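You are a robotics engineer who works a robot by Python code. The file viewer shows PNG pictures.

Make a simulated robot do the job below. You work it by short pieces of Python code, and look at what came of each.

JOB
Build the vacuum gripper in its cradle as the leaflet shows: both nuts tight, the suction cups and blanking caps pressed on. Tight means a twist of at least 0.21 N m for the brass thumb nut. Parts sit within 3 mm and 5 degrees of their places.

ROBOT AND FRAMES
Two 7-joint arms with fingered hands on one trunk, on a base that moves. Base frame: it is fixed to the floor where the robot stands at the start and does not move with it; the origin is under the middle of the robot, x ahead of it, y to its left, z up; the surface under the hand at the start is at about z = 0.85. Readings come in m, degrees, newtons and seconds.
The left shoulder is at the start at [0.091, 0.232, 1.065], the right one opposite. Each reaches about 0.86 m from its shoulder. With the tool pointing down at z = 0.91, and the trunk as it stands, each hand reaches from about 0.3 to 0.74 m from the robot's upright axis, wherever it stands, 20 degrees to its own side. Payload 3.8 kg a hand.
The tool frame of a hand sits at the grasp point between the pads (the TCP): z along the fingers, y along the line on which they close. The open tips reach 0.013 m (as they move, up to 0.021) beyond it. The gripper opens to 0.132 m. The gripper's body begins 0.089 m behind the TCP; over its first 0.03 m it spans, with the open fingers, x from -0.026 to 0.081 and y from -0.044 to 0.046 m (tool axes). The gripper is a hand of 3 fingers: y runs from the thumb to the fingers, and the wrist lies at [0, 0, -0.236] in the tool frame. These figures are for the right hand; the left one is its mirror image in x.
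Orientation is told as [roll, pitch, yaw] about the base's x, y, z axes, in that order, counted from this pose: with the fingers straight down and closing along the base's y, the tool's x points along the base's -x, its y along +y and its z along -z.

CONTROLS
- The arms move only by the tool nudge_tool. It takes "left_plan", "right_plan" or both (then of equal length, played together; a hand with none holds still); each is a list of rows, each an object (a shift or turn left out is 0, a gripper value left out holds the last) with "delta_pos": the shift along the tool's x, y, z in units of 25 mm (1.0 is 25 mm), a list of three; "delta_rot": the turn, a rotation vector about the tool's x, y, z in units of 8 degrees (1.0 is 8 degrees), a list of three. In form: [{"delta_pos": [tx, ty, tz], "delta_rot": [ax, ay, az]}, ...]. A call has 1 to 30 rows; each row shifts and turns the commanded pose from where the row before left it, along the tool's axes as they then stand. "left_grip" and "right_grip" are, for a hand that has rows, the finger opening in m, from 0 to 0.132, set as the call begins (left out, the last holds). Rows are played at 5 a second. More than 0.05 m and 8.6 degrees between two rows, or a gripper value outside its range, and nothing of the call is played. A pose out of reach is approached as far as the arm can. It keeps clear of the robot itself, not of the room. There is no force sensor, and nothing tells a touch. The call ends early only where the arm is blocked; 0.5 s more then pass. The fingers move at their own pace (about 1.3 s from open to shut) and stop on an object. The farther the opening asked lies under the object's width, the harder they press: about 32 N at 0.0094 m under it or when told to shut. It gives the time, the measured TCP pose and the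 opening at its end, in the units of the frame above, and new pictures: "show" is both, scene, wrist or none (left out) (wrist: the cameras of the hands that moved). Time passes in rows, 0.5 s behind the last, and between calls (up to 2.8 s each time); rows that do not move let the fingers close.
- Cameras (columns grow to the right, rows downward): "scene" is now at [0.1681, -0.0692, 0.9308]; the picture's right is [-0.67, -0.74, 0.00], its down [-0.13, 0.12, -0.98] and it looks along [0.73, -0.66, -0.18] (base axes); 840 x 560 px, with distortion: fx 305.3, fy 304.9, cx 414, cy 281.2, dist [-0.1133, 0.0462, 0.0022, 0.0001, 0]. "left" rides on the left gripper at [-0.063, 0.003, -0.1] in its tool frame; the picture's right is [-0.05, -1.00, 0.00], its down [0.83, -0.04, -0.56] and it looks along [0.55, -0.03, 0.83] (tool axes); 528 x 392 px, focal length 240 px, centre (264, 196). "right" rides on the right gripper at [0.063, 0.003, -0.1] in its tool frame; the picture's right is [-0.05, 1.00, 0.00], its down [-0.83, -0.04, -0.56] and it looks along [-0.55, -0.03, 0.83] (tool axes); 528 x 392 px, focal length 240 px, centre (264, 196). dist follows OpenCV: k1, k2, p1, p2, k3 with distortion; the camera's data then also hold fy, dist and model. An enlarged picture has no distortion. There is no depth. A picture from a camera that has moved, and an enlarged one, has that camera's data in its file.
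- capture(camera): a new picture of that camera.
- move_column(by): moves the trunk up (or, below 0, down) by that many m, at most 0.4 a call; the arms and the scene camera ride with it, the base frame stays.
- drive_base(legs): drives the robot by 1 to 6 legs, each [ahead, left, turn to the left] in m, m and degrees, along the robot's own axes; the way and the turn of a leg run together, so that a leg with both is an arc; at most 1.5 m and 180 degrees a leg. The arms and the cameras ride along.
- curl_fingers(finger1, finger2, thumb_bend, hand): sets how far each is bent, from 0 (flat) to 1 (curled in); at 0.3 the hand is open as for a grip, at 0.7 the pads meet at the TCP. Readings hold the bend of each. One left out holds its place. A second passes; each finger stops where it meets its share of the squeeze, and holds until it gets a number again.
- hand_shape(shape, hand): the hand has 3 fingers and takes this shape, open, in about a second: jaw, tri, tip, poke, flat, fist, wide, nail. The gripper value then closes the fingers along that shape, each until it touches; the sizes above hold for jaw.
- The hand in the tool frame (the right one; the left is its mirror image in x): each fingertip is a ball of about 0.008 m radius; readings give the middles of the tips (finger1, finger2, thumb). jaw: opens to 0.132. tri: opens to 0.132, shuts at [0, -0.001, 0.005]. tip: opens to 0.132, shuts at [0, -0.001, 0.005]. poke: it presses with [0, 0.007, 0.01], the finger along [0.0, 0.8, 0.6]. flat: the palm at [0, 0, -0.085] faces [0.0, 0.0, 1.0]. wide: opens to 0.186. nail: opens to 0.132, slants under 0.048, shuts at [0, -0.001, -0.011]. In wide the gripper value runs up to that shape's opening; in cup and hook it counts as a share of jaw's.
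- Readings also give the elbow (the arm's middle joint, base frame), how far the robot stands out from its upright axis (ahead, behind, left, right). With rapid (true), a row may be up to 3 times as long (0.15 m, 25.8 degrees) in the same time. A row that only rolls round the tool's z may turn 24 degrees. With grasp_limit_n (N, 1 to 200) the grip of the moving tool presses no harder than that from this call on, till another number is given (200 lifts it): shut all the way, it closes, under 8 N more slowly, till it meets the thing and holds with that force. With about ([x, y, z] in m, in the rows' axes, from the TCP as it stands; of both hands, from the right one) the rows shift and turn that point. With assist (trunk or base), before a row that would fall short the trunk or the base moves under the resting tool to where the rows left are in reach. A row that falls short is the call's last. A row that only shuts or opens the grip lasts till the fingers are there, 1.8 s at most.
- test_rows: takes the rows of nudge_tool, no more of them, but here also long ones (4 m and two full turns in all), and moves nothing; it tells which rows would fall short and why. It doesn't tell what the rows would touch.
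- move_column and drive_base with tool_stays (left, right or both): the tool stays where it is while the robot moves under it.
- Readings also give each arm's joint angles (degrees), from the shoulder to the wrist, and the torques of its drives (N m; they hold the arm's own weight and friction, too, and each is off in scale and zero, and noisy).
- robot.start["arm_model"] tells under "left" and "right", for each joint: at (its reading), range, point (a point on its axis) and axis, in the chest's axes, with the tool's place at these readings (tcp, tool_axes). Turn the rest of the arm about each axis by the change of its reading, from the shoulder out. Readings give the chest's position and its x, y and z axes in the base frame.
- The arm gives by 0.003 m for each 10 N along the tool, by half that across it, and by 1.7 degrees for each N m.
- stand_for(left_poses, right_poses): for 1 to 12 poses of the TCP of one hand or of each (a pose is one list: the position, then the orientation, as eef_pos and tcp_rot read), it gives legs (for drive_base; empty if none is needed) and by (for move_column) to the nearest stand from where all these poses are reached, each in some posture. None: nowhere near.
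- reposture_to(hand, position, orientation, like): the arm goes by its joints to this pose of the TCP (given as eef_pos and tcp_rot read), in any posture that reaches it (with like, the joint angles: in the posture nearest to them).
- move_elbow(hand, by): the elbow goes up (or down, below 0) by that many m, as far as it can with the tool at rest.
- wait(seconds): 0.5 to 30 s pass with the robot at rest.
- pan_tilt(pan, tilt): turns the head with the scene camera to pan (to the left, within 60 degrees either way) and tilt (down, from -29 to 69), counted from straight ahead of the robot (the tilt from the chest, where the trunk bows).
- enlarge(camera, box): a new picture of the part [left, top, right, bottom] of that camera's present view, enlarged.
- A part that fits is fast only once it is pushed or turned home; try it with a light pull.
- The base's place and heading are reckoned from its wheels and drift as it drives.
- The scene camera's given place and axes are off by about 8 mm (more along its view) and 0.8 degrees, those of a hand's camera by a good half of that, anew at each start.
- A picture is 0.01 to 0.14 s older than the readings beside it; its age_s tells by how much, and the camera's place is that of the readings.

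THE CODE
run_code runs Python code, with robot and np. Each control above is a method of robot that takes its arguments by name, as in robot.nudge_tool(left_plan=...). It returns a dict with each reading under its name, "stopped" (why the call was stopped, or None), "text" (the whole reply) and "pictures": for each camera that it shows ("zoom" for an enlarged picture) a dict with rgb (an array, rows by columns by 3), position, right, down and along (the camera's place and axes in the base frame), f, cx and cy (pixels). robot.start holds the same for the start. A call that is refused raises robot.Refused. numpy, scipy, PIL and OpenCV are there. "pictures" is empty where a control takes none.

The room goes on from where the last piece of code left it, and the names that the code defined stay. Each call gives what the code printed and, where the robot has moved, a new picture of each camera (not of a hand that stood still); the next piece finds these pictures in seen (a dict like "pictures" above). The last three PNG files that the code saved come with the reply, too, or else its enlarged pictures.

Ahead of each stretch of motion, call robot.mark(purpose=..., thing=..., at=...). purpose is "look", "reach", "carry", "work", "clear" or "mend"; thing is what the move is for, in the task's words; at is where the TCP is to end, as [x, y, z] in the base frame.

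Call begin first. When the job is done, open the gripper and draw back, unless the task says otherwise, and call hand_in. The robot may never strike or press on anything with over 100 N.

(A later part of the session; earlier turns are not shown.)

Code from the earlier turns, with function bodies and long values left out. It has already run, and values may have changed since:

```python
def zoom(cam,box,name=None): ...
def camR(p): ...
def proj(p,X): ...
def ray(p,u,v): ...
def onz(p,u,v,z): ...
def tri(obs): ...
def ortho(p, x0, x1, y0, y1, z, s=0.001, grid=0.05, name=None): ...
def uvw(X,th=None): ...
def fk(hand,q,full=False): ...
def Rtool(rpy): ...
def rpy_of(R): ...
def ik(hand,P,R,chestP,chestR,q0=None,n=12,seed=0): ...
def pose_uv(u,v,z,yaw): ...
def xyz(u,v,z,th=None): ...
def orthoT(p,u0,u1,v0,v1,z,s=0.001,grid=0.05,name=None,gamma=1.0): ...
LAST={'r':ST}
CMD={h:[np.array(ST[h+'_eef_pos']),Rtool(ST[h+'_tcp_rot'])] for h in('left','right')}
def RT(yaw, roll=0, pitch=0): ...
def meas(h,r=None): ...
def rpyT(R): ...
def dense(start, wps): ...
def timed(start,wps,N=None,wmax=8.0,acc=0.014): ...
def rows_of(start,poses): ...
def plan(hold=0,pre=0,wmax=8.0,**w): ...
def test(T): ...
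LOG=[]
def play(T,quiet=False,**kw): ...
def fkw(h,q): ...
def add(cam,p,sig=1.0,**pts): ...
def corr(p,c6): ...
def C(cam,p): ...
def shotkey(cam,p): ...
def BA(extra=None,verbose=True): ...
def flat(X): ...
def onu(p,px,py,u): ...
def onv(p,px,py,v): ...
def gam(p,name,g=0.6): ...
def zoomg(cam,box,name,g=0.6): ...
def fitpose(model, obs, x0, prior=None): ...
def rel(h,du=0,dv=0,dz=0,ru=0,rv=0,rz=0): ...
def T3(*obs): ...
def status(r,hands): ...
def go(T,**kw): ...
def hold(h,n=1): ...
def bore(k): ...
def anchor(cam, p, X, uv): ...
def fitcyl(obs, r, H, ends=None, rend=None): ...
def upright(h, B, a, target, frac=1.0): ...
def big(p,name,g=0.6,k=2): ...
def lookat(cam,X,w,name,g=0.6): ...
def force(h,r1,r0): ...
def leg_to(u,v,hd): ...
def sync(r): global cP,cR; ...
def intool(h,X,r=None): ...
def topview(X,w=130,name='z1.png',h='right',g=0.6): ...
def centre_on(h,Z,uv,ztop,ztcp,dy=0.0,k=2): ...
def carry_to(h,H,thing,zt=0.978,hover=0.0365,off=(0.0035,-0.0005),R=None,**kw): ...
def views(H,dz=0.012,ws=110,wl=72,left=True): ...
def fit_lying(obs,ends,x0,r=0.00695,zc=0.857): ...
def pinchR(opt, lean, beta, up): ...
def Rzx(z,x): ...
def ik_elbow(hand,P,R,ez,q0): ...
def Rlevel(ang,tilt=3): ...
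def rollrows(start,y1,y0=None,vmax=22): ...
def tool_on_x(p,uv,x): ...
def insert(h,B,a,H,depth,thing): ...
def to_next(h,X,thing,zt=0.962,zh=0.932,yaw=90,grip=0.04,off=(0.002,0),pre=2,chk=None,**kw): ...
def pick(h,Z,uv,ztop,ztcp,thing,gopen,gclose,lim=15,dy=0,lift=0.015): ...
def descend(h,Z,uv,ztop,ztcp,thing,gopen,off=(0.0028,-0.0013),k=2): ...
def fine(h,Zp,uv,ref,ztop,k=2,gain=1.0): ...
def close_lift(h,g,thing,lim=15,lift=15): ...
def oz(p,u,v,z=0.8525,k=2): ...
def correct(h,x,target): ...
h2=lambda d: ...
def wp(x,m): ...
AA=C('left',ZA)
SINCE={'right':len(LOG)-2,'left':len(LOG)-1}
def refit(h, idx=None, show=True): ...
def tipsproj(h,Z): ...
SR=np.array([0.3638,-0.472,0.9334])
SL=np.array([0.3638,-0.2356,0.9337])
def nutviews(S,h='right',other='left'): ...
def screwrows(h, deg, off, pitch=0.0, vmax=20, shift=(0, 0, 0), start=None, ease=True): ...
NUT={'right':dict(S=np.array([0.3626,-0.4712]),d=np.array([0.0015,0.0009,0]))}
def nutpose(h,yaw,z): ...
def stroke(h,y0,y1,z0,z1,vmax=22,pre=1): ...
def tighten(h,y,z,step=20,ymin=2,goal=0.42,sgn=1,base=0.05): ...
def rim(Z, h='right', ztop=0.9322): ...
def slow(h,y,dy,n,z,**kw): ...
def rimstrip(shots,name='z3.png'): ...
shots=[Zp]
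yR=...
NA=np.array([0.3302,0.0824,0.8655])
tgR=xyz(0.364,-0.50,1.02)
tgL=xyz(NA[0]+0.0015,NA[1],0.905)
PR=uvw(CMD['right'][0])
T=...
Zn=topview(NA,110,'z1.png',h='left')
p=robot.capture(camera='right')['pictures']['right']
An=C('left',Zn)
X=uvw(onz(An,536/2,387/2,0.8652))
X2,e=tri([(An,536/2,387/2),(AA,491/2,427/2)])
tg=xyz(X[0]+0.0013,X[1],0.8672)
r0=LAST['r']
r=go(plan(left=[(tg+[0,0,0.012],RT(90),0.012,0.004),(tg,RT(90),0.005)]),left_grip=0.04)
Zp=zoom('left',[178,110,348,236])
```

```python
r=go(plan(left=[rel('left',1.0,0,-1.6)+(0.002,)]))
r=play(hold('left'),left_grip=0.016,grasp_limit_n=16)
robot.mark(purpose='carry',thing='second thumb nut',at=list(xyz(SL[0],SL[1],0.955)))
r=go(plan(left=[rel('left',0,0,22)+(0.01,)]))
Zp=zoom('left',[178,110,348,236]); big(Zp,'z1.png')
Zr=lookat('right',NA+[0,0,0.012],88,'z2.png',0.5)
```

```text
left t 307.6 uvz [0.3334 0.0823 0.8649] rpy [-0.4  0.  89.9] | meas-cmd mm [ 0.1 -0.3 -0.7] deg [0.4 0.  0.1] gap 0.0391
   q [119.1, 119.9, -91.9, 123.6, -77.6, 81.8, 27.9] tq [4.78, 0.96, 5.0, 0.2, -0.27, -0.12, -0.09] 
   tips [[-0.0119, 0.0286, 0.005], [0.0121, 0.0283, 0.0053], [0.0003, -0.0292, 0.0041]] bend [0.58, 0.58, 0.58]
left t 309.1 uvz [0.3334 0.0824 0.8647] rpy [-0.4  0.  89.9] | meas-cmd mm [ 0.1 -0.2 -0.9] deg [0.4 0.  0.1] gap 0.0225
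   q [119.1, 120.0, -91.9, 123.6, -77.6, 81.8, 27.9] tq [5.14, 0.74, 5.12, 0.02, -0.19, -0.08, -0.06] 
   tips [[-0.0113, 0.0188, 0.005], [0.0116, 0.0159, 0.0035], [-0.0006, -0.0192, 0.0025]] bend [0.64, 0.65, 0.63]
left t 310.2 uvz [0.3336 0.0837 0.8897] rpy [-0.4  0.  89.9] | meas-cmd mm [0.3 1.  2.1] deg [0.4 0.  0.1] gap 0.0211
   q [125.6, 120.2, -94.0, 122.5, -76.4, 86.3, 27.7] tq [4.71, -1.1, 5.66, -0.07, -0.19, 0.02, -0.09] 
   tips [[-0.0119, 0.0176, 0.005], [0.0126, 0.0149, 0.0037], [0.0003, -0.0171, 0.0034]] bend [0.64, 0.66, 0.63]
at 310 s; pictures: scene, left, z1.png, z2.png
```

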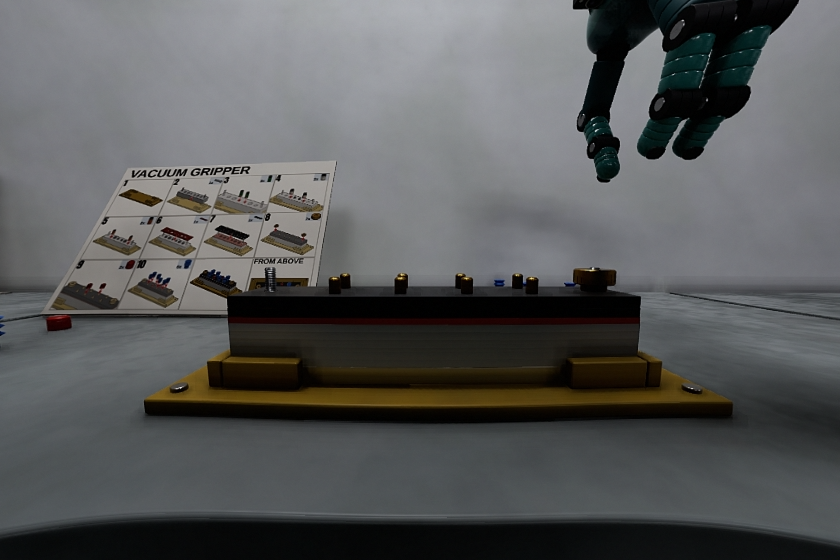

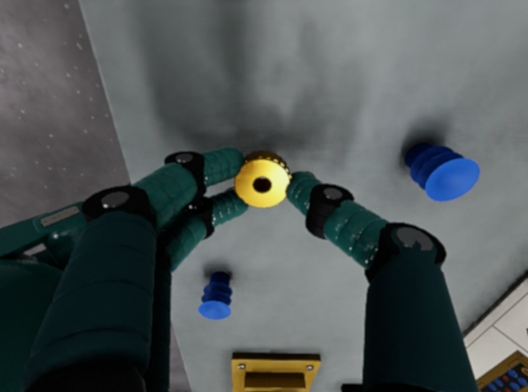

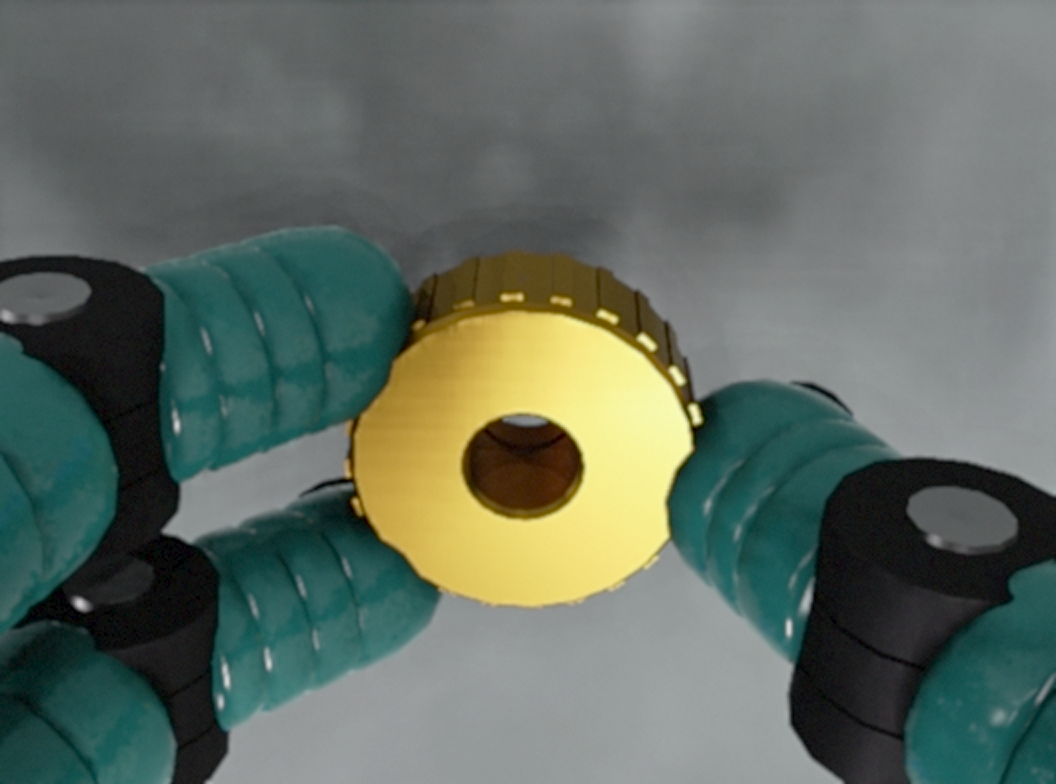

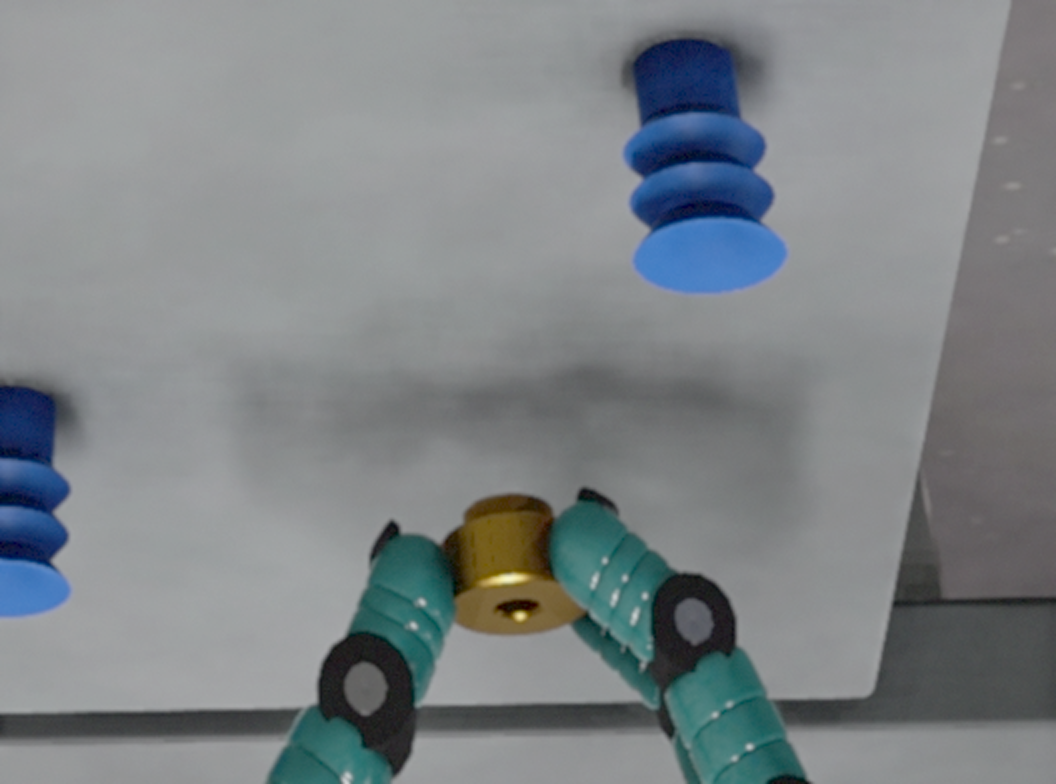

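```python
refit('left')
dL=np.array([-0.001,0.0012,0])
tg=xyz(0.3634,SL[1],0.9545)-RT(160)@dL
Pc=uvw(CMD['left'][0]); Pu=uvw(tg)
robot.mark(purpose='carry',thing='second thumb nut',at=list(tg))
T=plan(left=[(xyz(Pc[0]+0.008,Pc[1]-0.07,0.958),RT(108),0.035,0.05),(xyz(Pu[0],Pu[1],0.975),RT(160),0.04,0.018),(tg,RT(160),0.01)])
print(len(T['left']),[uvw(t[0]).round(3).tolist() for t in T['left']])
r=go(T)
def nutviewsL(S,other='right'):
    Zs=lookat('scene',S+[0,0,0.003],140,'z1.png',0.45)
    Zp=zoom('left',[178,90,348,216]); big(Zp,'z2.png',0.45)
    Zl=lookat(other,S+[0,0,0.002],88,'z3.png',0.45) if other else None
    return Zs,Zp,Zl
Zs,Zp,Zl=nutviewsL(SL)
```

```text
refit left [-0.1 -0.   0.2] [ 0.01 -0.36 -0.11] rms 1.25
13 [[0.334, 0.078, 0.893], [0.335, 0.063, 0.907], [0.338, 0.04, 0.93], [0.341, 0.01, 0.95], [0.345, -0.026, 0.96], [0.348, -0.064, 0.963], [0.352, -0.102, 0.966], [0.356, -0.14, 0.968], [0.359, -0.178, 0.971], [0.362, -0.21, 0.973], [0.364, -0.231, 0.972], [0.365, -0.235, 0.961], [0.365, -0.235, 0.954]]
left t 313.1 uvz [ 0.3645 -0.2336  0.9552] rpy [  0.2  -0.3 159.7] | meas-cmd mm [-0.3  1.2  0.7] deg [-0.2 -0.3  0.3] gap 0.021
   q [140.2, 68.9, -85.5, 121.0, -63.9, 86.3, 150.2] tq [15.45, 1.61, 5.07, -0.82, -0.21, -0.12, -0.17] 
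   tips [[-0.0119, 0.0176, 0.005], [0.0126, 0.0149, 0.0037], [0.0003, -0.0171, 0.0034]] bend [0.64, 0.66, 0.63]
at 313 s; pictures: scene, left, z1.png, z2.png, z3.png
```

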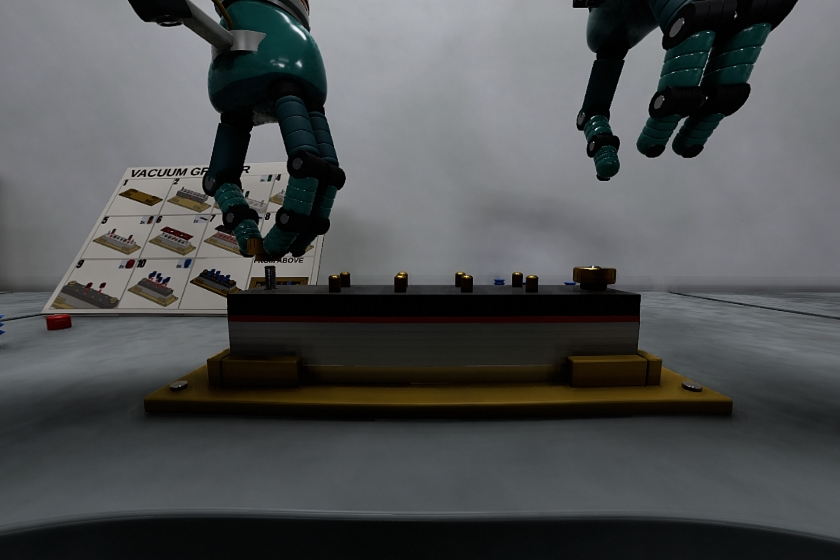

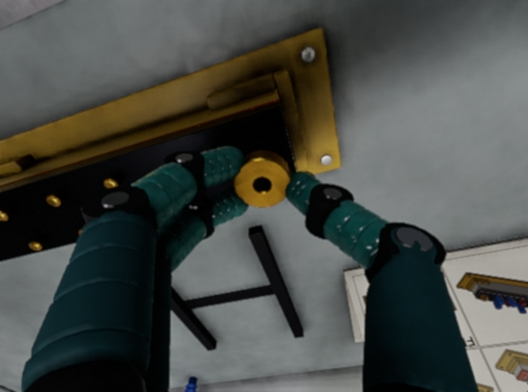

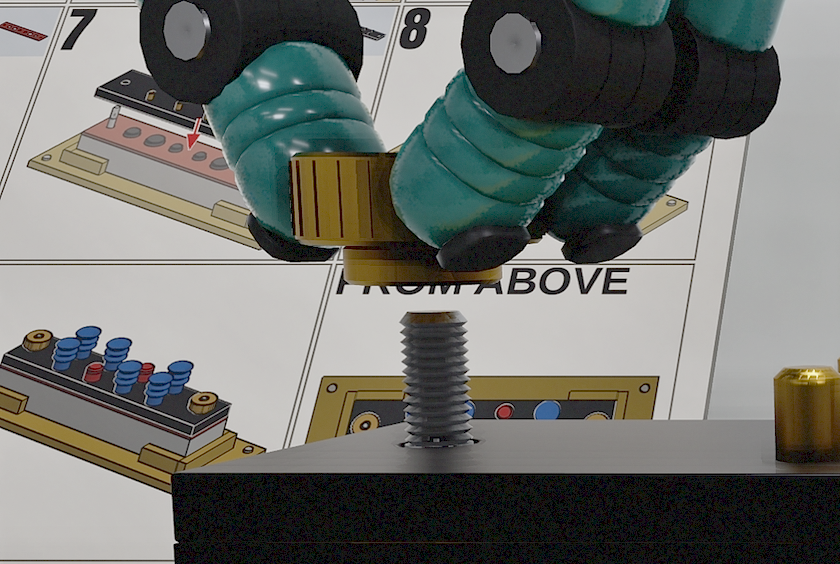

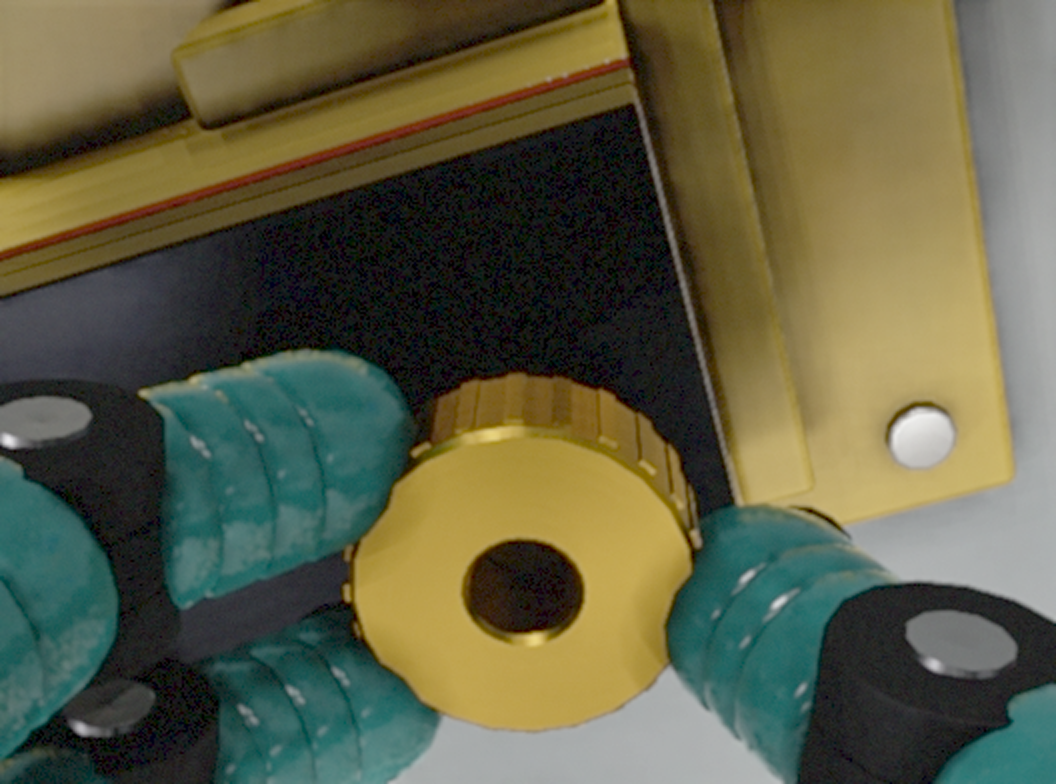

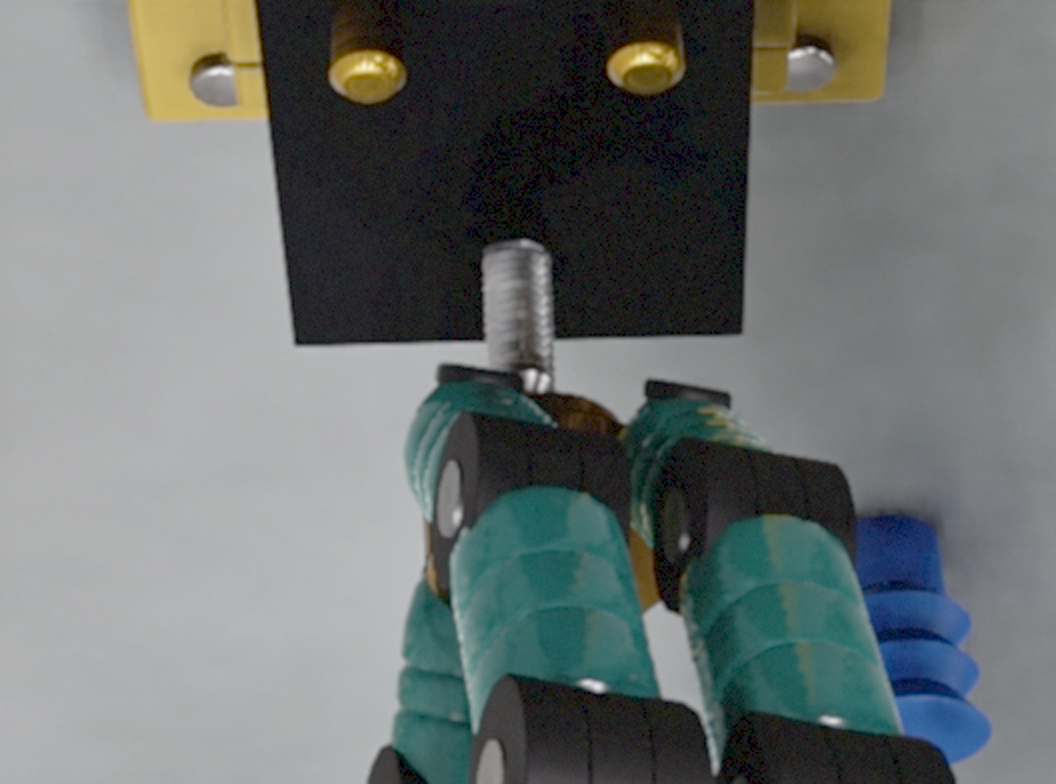

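```python
As=C('scene',Zs); Ar=C('right',Zl); Al=C('left',Zp)
X,e=tri([(As,433,314),(Ar,521/2,378/2)]); print('stud top',uvw(X),e)
print('scene stud',onu(As,433,314,0.363),'hub',onu(As,423,282,0.361),'knurl top',onu(As,400,153,0.35),'corner',onu(As,171,473,0.335))
print('right stud base',uvw(onz(Ar,517/2,262/2,0.9167)),'corners',uvw(onz(Ar,296/2,345/2,0.9167)),uvw(onz(Ar,742/2,334/2,0.9167)),'knurl edge',onv(Ar,425/2,560/2,-0.2345))
print('left corner',uvw(onz(Al,635/2,103/2,0.9167)),'nut',uvw(onz(Al,523/2,591/2,0.9527)))
```

```text
stud top [ 0.365  -0.2348  0.9333] [array([0.7, 1. ]), array([0.2, 0.7])]
scene stud [ 0.363  -0.2357  0.9335] hub [ 0.361  -0.2356  0.9376] knurl top [ 0.35   -0.2391  0.9532] corner [ 0.335  -0.2191  0.917 ]
right stud base [ 0.365  -0.2314  0.9167] corners [ 0.3932 -0.2146  0.9167] [ 0.3375 -0.2145  0.9167] knurl edge [ 0.3764 -0.2345  0.9533]
left corner [ 0.3362 -0.2194  0.9167] nut [ 0.3615 -0.2371  0.9527]
at 313 s; pictures: none, as the robot has not moved
```

```python
rfree=LAST['r']
a=rel('left',2.6,0.3,-1.5); b=rel('left',2.6,0.3,-8.5)
robot.mark(purpose='work',thing='second thumb nut',at=list(rel('left',2.6,0.3,-17.5)[0]))
r=go(plan(left=[a+(0.0016,0.0004),b+(0.0016,)]))
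print(force('left',r,rfree))
Zs,Zp,Zl=nutviewsL(SL)
```

```text
left t 315.0 uvz [ 0.3658 -0.2344  0.9458] rpy [  0.2  -0.2 159.7] | meas-cmd mm [-1.5  0.1 -0.2] deg [-0.2 -0.2  0.3] gap 0.02
   q [139.2, 68.8, -86.0, 121.1, -65.0, 85.6, 150.0] tq [15.73, 1.16, 5.25, -0.76, -0.12, -0.08, -0.06] 
   tips [[-0.0123, 0.0171, 0.0053], [0.0114, 0.0137, 0.0031], [-0.0002, -0.0161, 0.0029]] bend [0.65, 0.67, 0.64]
[-0.5 -0.   0.6]
at 315 s; pictures: scene, left, z1.png, z2.png, z3.png
```

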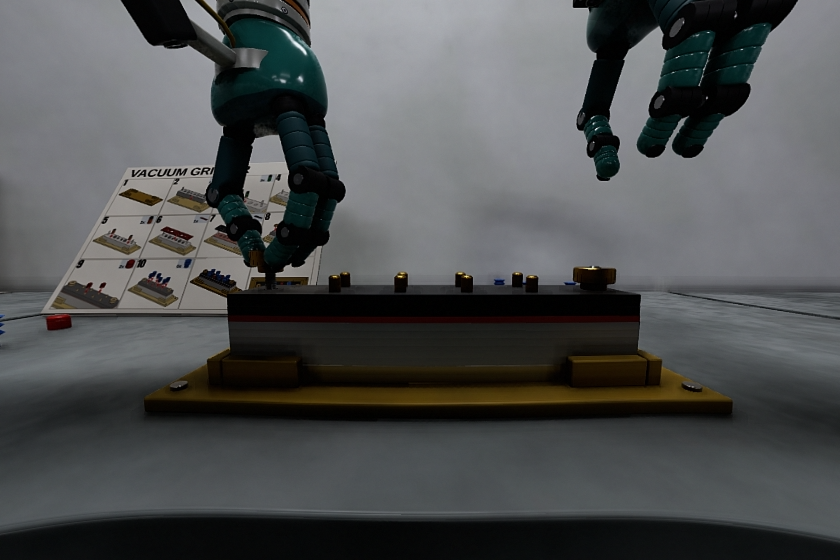

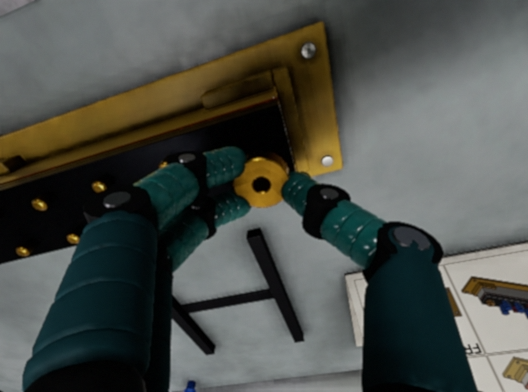

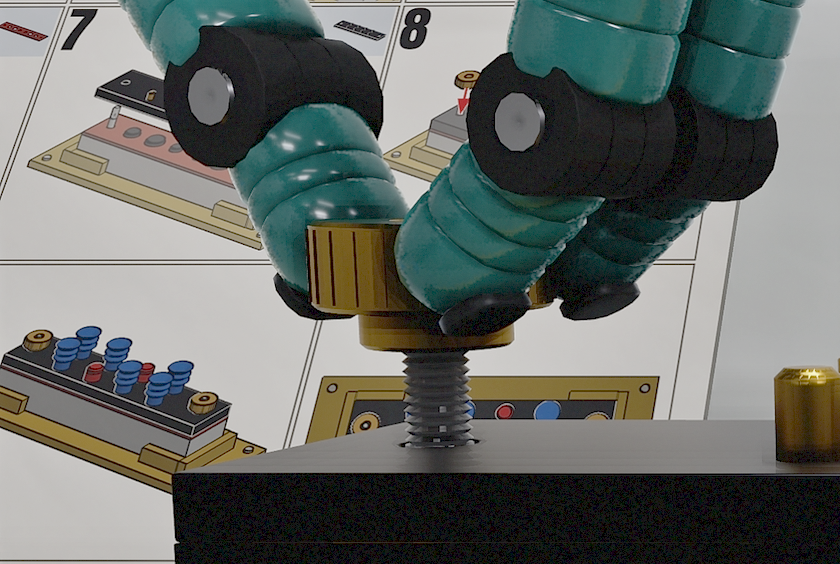

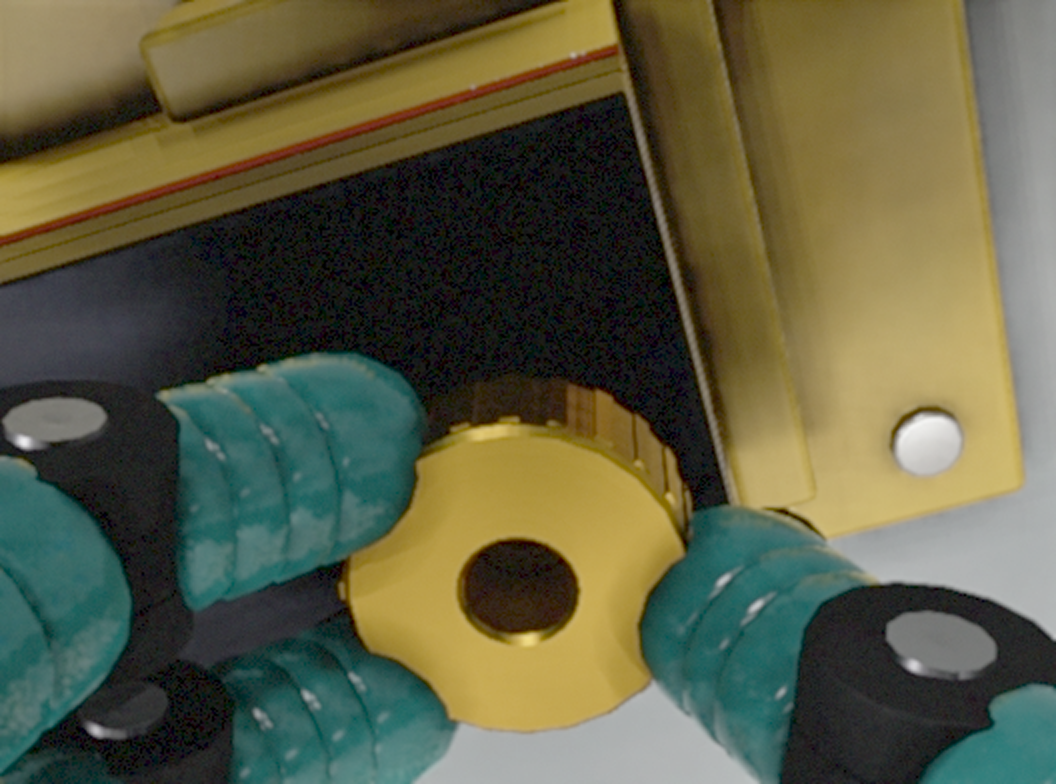

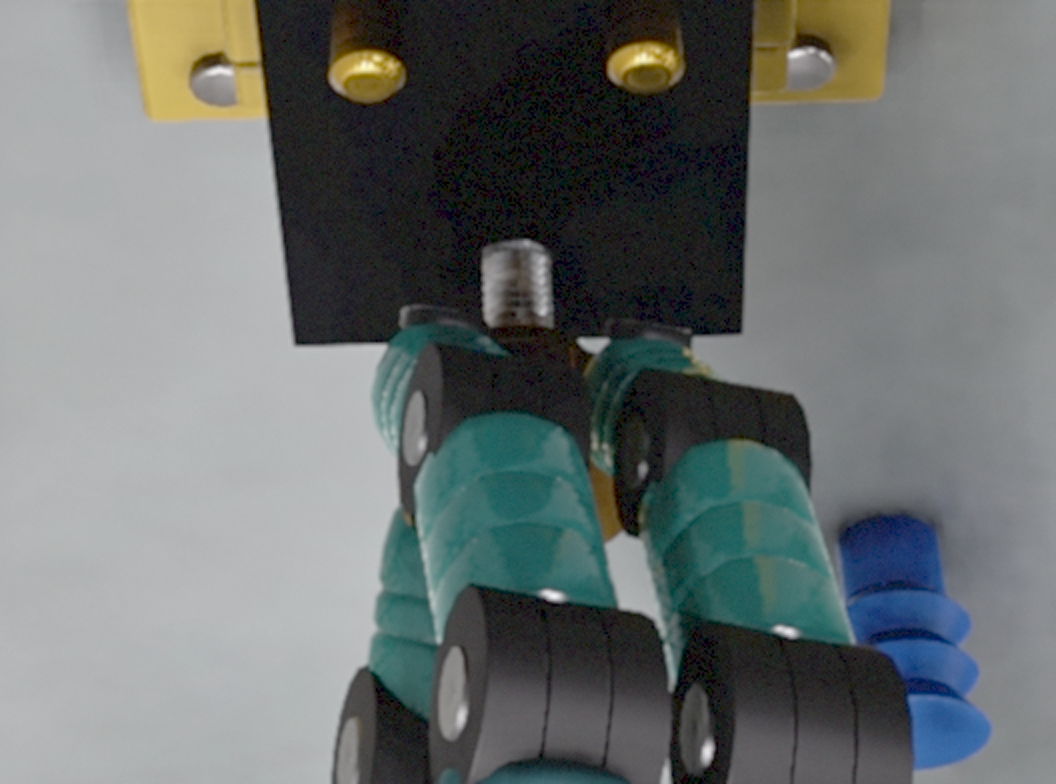

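```python
r=go(plan(left=[rel('left',0,0,-9.2)+(0.002,)]))
print(force('left',r,rfree))
Zs,Zp,Zl=nutviewsL(SL,None)
```

```text
left t 316.3 uvz [ 0.3666 -0.2323  0.9392] rpy [  0.2  -0.2 159.6] | meas-cmd mm [-0.8  2.2  2.4] deg [-0.2 -0.2  0.4] gap 0.0179
   q [138.3, 68.7, -86.3, 121.7, -66.1, 84.7, 150.3] tq [14.51, 1.26, 4.43, -0.43, -0.19, -0.26, -0.1] 
   tips [[-0.0121, 0.0152, 0.0042], [0.0129, 0.0118, 0.004], [0.0005, -0.0147, 0.003]] bend [0.66, 0.68, 0.65]
[-0.  -0.6 -2.9]
at 316 s; pictures: scene, left, z1.png, z2.png
```

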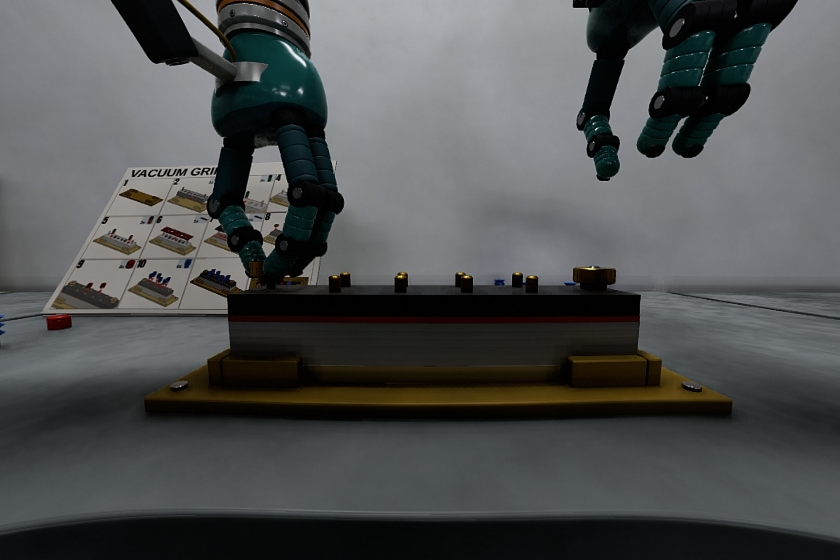

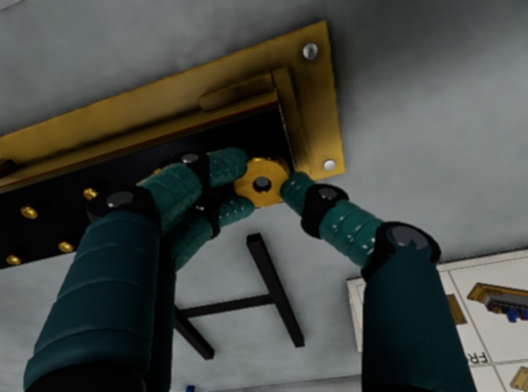

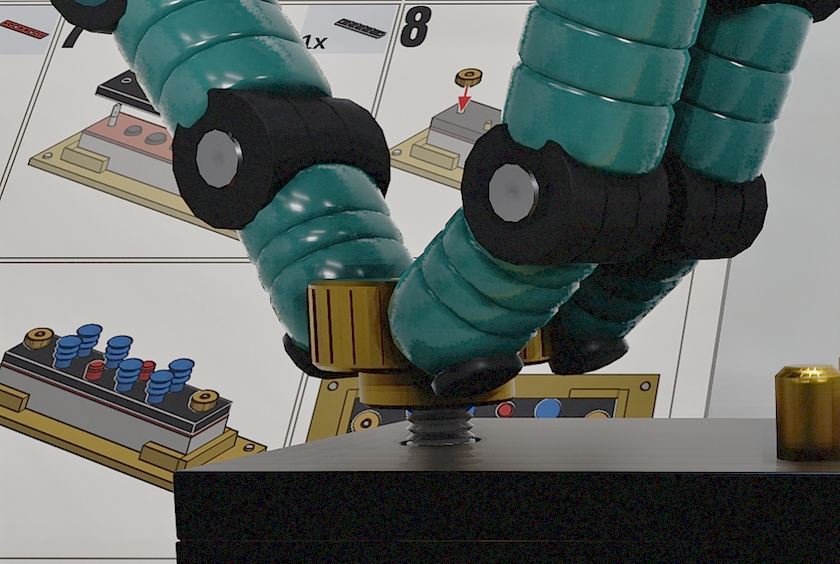

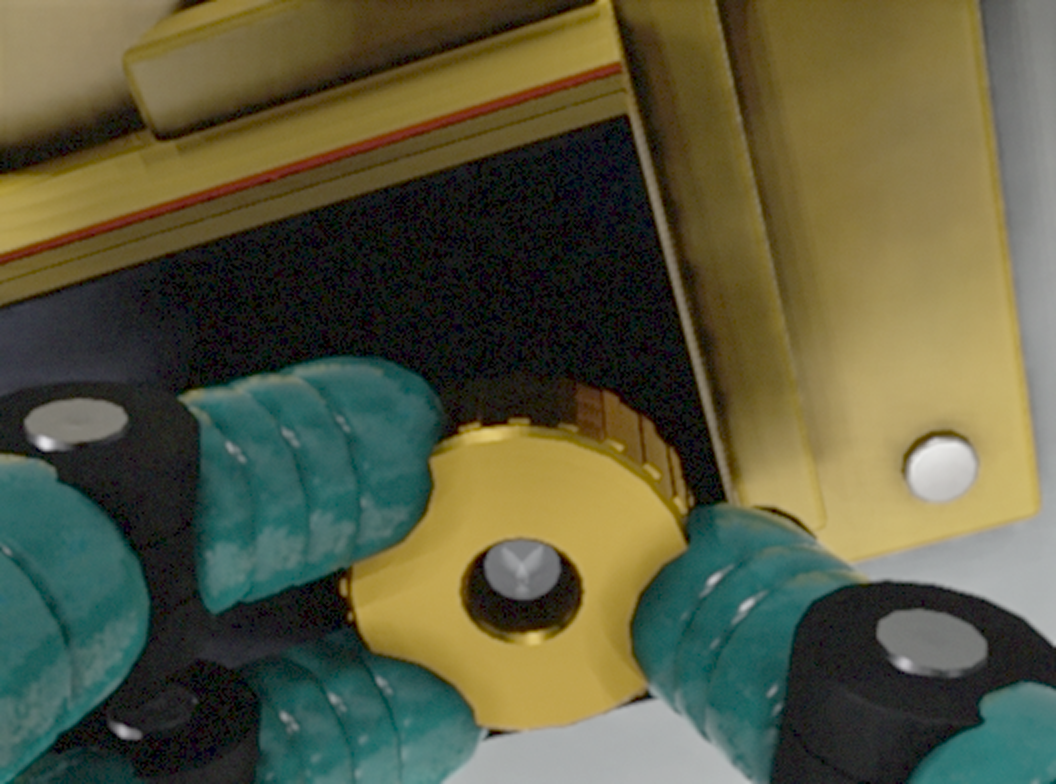

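```python
dL=np.array([-0.0018,0.0012,0])
NUT['left']=dict(S=uvw(CMD['left'][0]+CMD['left'][1]@dL)[:2],d=dL); print(NUT['left'],CMD['left'][0][2])
zL=CMD['left'][0][2]
T=stroke('left',160,-160,zL,zL-0.0002,vmax=21,pre=0)
robot.mark(purpose='work',thing='second thumb nut',at=list(T['left'][-1][0]))
r=go(T)
print(force('left',r,rfree))
Zs,Zp,Zl=nutviewsL(SL,None)
```

```text
{'S': array([ 0.3652, -0.235 ]), 'd': array([-0.0018,  0.0012,  0.    ])} 0.9368000000000001
left t 320.2 uvz [ 0.3657 -0.2325  0.9377] rpy [   0.3    0.1 -160.3] | meas-cmd mm [-0.8  0.7  1.1] deg [-0.3  0.1  0.3] gap 0.0176
   q [114.3, 62.8, -54.5, 121.7, -73.5, 103.6, -162.6] tq [16.89, 3.42, 5.08, -0.46, -0.6, -0.04, -0.06] 
   tips [[-0.0112, 0.0172, 0.0046], [0.0119, 0.0152, 0.0054], [0.0003, -0.0162, 0.0036]] bend [0.64, 0.66, 0.64]
[1.4 0.8 1.3]
at 320 s; pictures: scene, left, z1.png, z2.png
```

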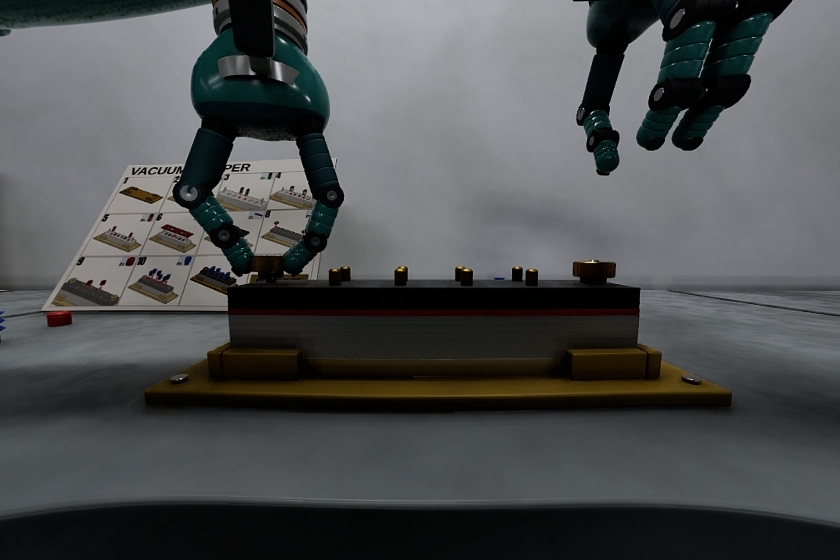

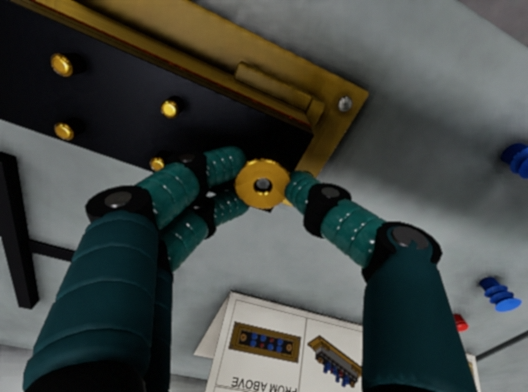

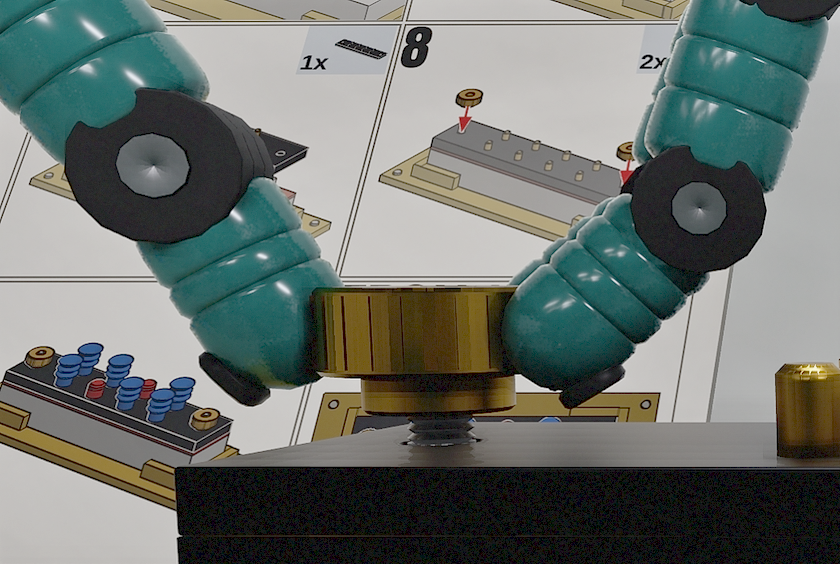

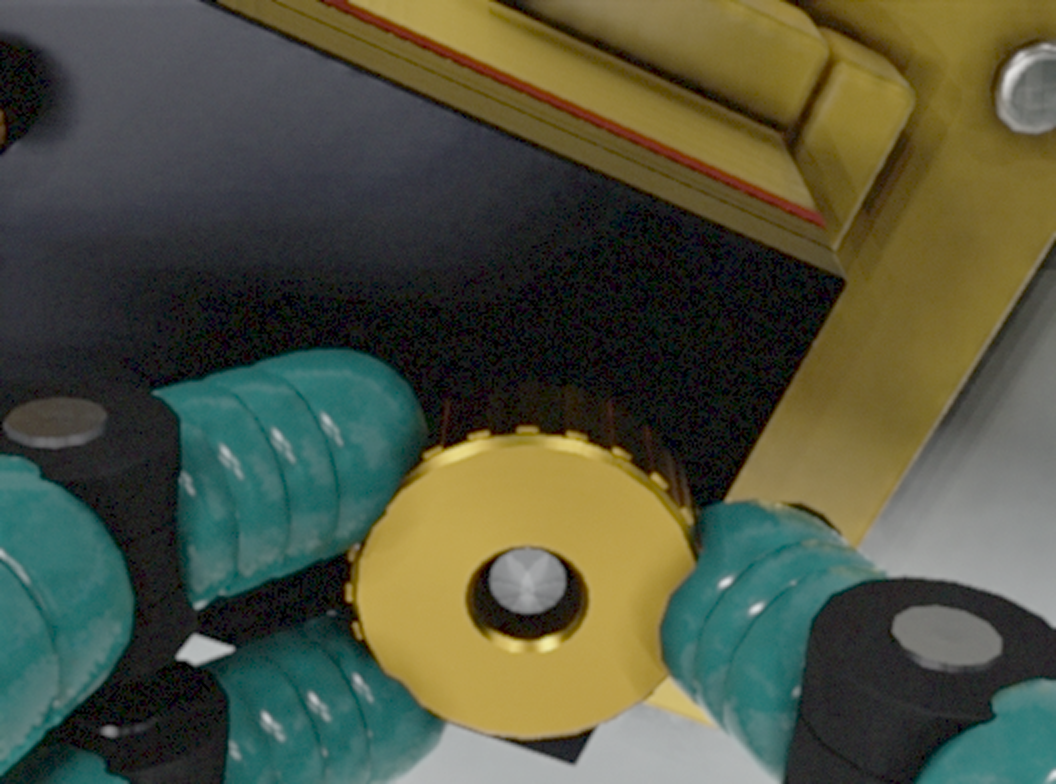

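```python
def gapL(Zs):
    As=C('scene',Zs); return As
def cycle(h,ya,yb,z_now,z0,z1,yend=None):
    T=stroke(h,yb,ya,z_now,z0,vmax=23)
    robot.mark(purpose='work',thing='second thumb nut',at=list(T[h][-1][0]))
    rf=go(T,**{h+'_grip':0.036})
    T=stroke(h,ya,yb if yend is None else yend,z0,z1,vmax=22)
    r=go(T,**{h+'_grip':0.016},grasp_limit_n=18); print(force(h,r,rf)); return r
r=cycle('left',172,-160,zL-0.0002,0.9360,0.9350)
Zs1=lookat('scene',SL+[0,0,0.003],140,'z3.png',0.45)
r=cycle('left',172,-160,0.9350,0.9351,0.9341)
Zs,Zp,Zl=nutviewsL(SL,None)
```

```text
left t 325.0 uvz [ 0.3666 -0.2335  0.9379] rpy [ -0.1   0.  171.9] | meas-cmd mm [-0.6  0.6  1.9] deg [0.1 0.  0.1] gap 0.035
   q [141.4, 68.9, -88.9, 121.8, -65.2, 83.7, 162.1] tq [15.95, 0.83, 4.82, -1.08, -0.17, -0.17, -0.04] 
   tips [[-0.0122, 0.0261, 0.0056], [0.0121, 0.0251, 0.0045], [0.0005, -0.0272, 0.0044]] bend [0.59, 0.6, 0.59]
left t 329.6 uvz [ 0.3674 -0.2327  0.935 ] rpy [  -0.1    0.1 -160.4] | meas-cmd mm [0.8 0.6 0. ] deg [0.1 0.1 0.4] gap 0.02
   q [115.1, 62.8, -54.9, 121.4, -73.3, 103.8, -162.7] tq [16.29, 2.39, 5.11, 0.25, 0.13, -0.53, -0.18] 
   tips [[-0.0114, 0.0189, 0.0051], [0.0109, 0.0142, 0.0032], [-0.0005, -0.0191, 0.0039]] bend [0.63, 0.67, 0.64]
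[-1.6 -0.9  0.8]
left t 334.5 uvz [ 0.3667 -0.2338  0.9359] rpy [  0.1   0.1 171.8] | meas-cmd mm [-0.5  0.3  0.8] deg [-0.1  0.1  0.2] gap 0.0373
   q [141.2, 69.0, -89.1, 121.8, -65.4, 83.5, 162.0] tq [15.91, 1.64, 5.1, -0.54, -0.08, -0.11, -0.02] 
   tips [[-0.012, 0.0266, 0.006], [0.012, 0.0259, 0.0046], [-0.0003, -0.0271, 0.0042]] bend [0.59, 0.59, 0.59]
left t 339.1 uvz [ 0.3669 -0.2314  0.9348] rpy [  -0.2    0.1 -160.3] | meas-cmd mm [0.3 1.9 0.7] deg [0.2 0.1 0.3] gap 0.0206
   q [114.4, 62.6, -54.8, 121.4, -73.7, 104.0, -162.6] tq [16.83, 1.69, 5.33, 0.05, 0.0, -1.3, -0.16] 
   tips [[-0.0127, 0.0189, 0.0042], [0.0115, 0.0139, 0.0036], [0.0, -0.0178, 0.004]] bend [0.63, 0.67, 0.64]
[-0.3 -4.5 -0.2]
at 339 s; pictures: scene, left, z3.png, z1.png, z2.png
```

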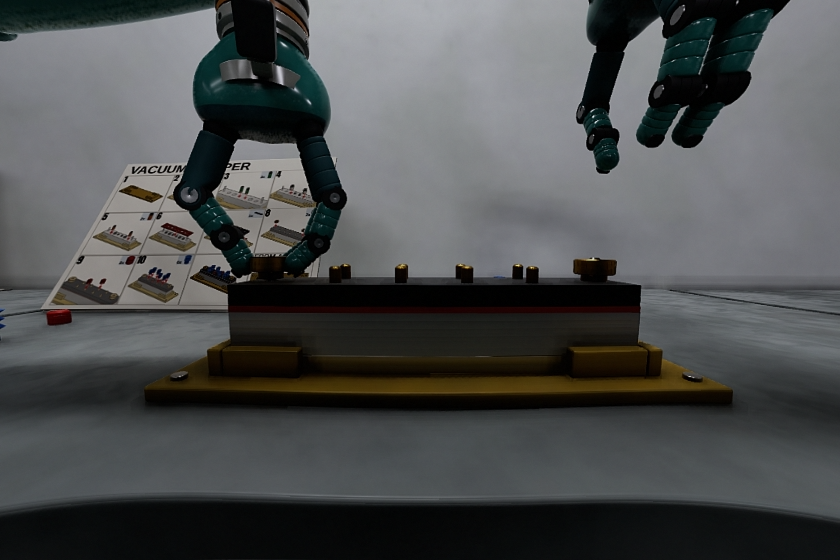

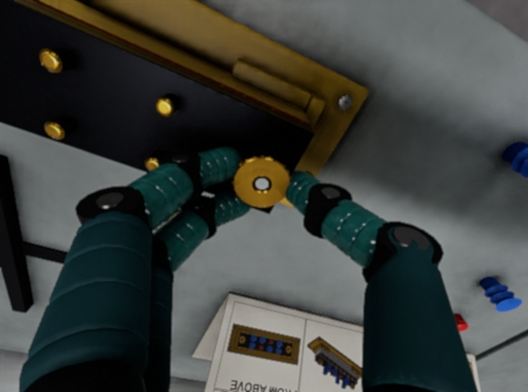

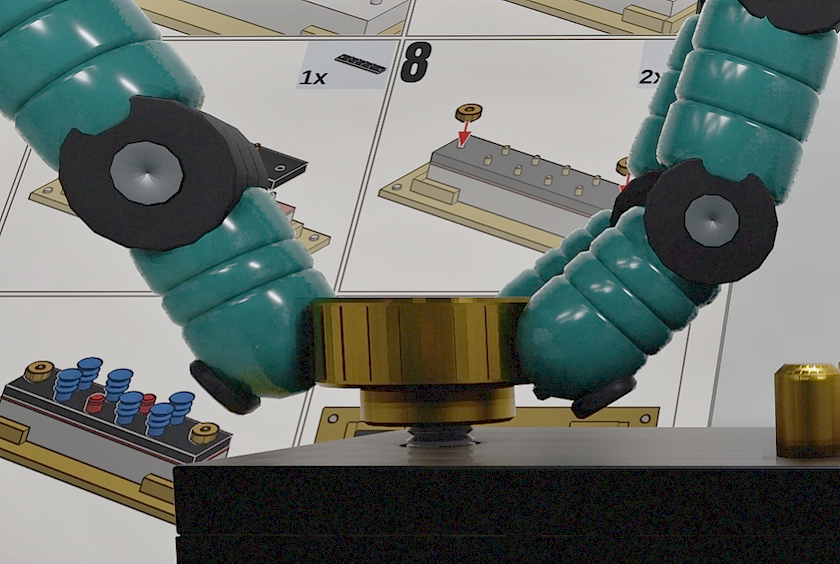

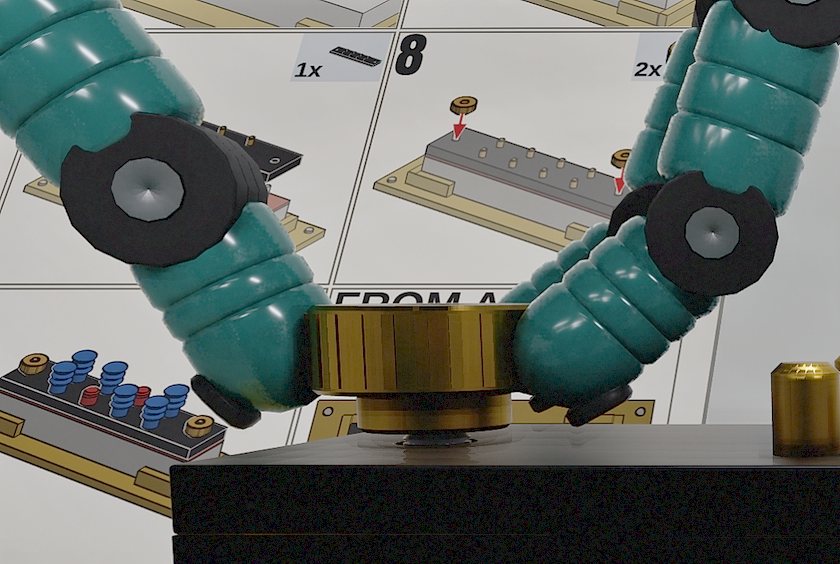

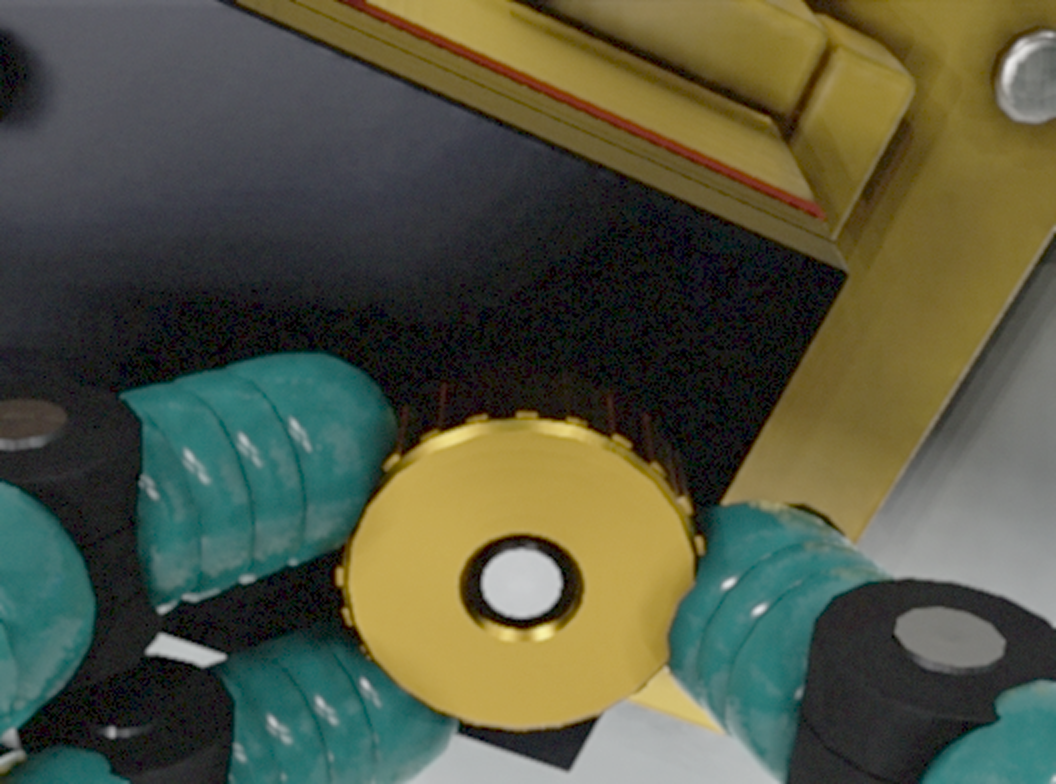

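```python
NUT['left']['S']=NUT['left']['S']+[0.0003,0.0004]
r=cycle('left',172,-160,0.9341,0.9340,0.9334)
Zs,Zp,Zl=nutviewsL(SL,None)
```

```text
left t 344.1 uvz [ 0.3678 -0.2344  0.9353] rpy [  0.    0.  172.1] | meas-cmd mm [ 0.3 -0.8  1.3] deg [ 0.   0.  -0.1] gap 0.0357
   q [141.1, 68.8, -89.1, 121.8, -65.6, 83.4, 162.2] tq [15.2, 1.18, 4.84, -0.46, -0.16, -0.06, -0.06] 
   tips [[-0.012, 0.026, 0.0054], [0.0117, 0.0267, 0.0051], [0.0, -0.0277, 0.0038]] bend [0.59, 0.59, 0.59]
left t 348.7 uvz [ 0.3662 -0.2322  0.9327] rpy [  -0.2   -0.1 -160.2] | meas-cmd mm [-0.6  0.6 -0.7] deg [ 0.2 -0.1  0.2] gap 0.0201
   q [113.9, 62.5, -55.0, 121.5, -74.0, 103.7, -162.7] tq [18.54, 2.3, 6.29, -0.83, -0.66, -1.15, -0.13] 
   tips [[-0.0124, 0.0189, 0.0051], [0.0121, 0.0156, 0.0045], [-0.0003, -0.0182, 0.004]] bend [0.63, 0.66, 0.64]
[ 2.3 -3.9  4.8]
at 349 s; pictures: scene, z1.png, z2.png
```

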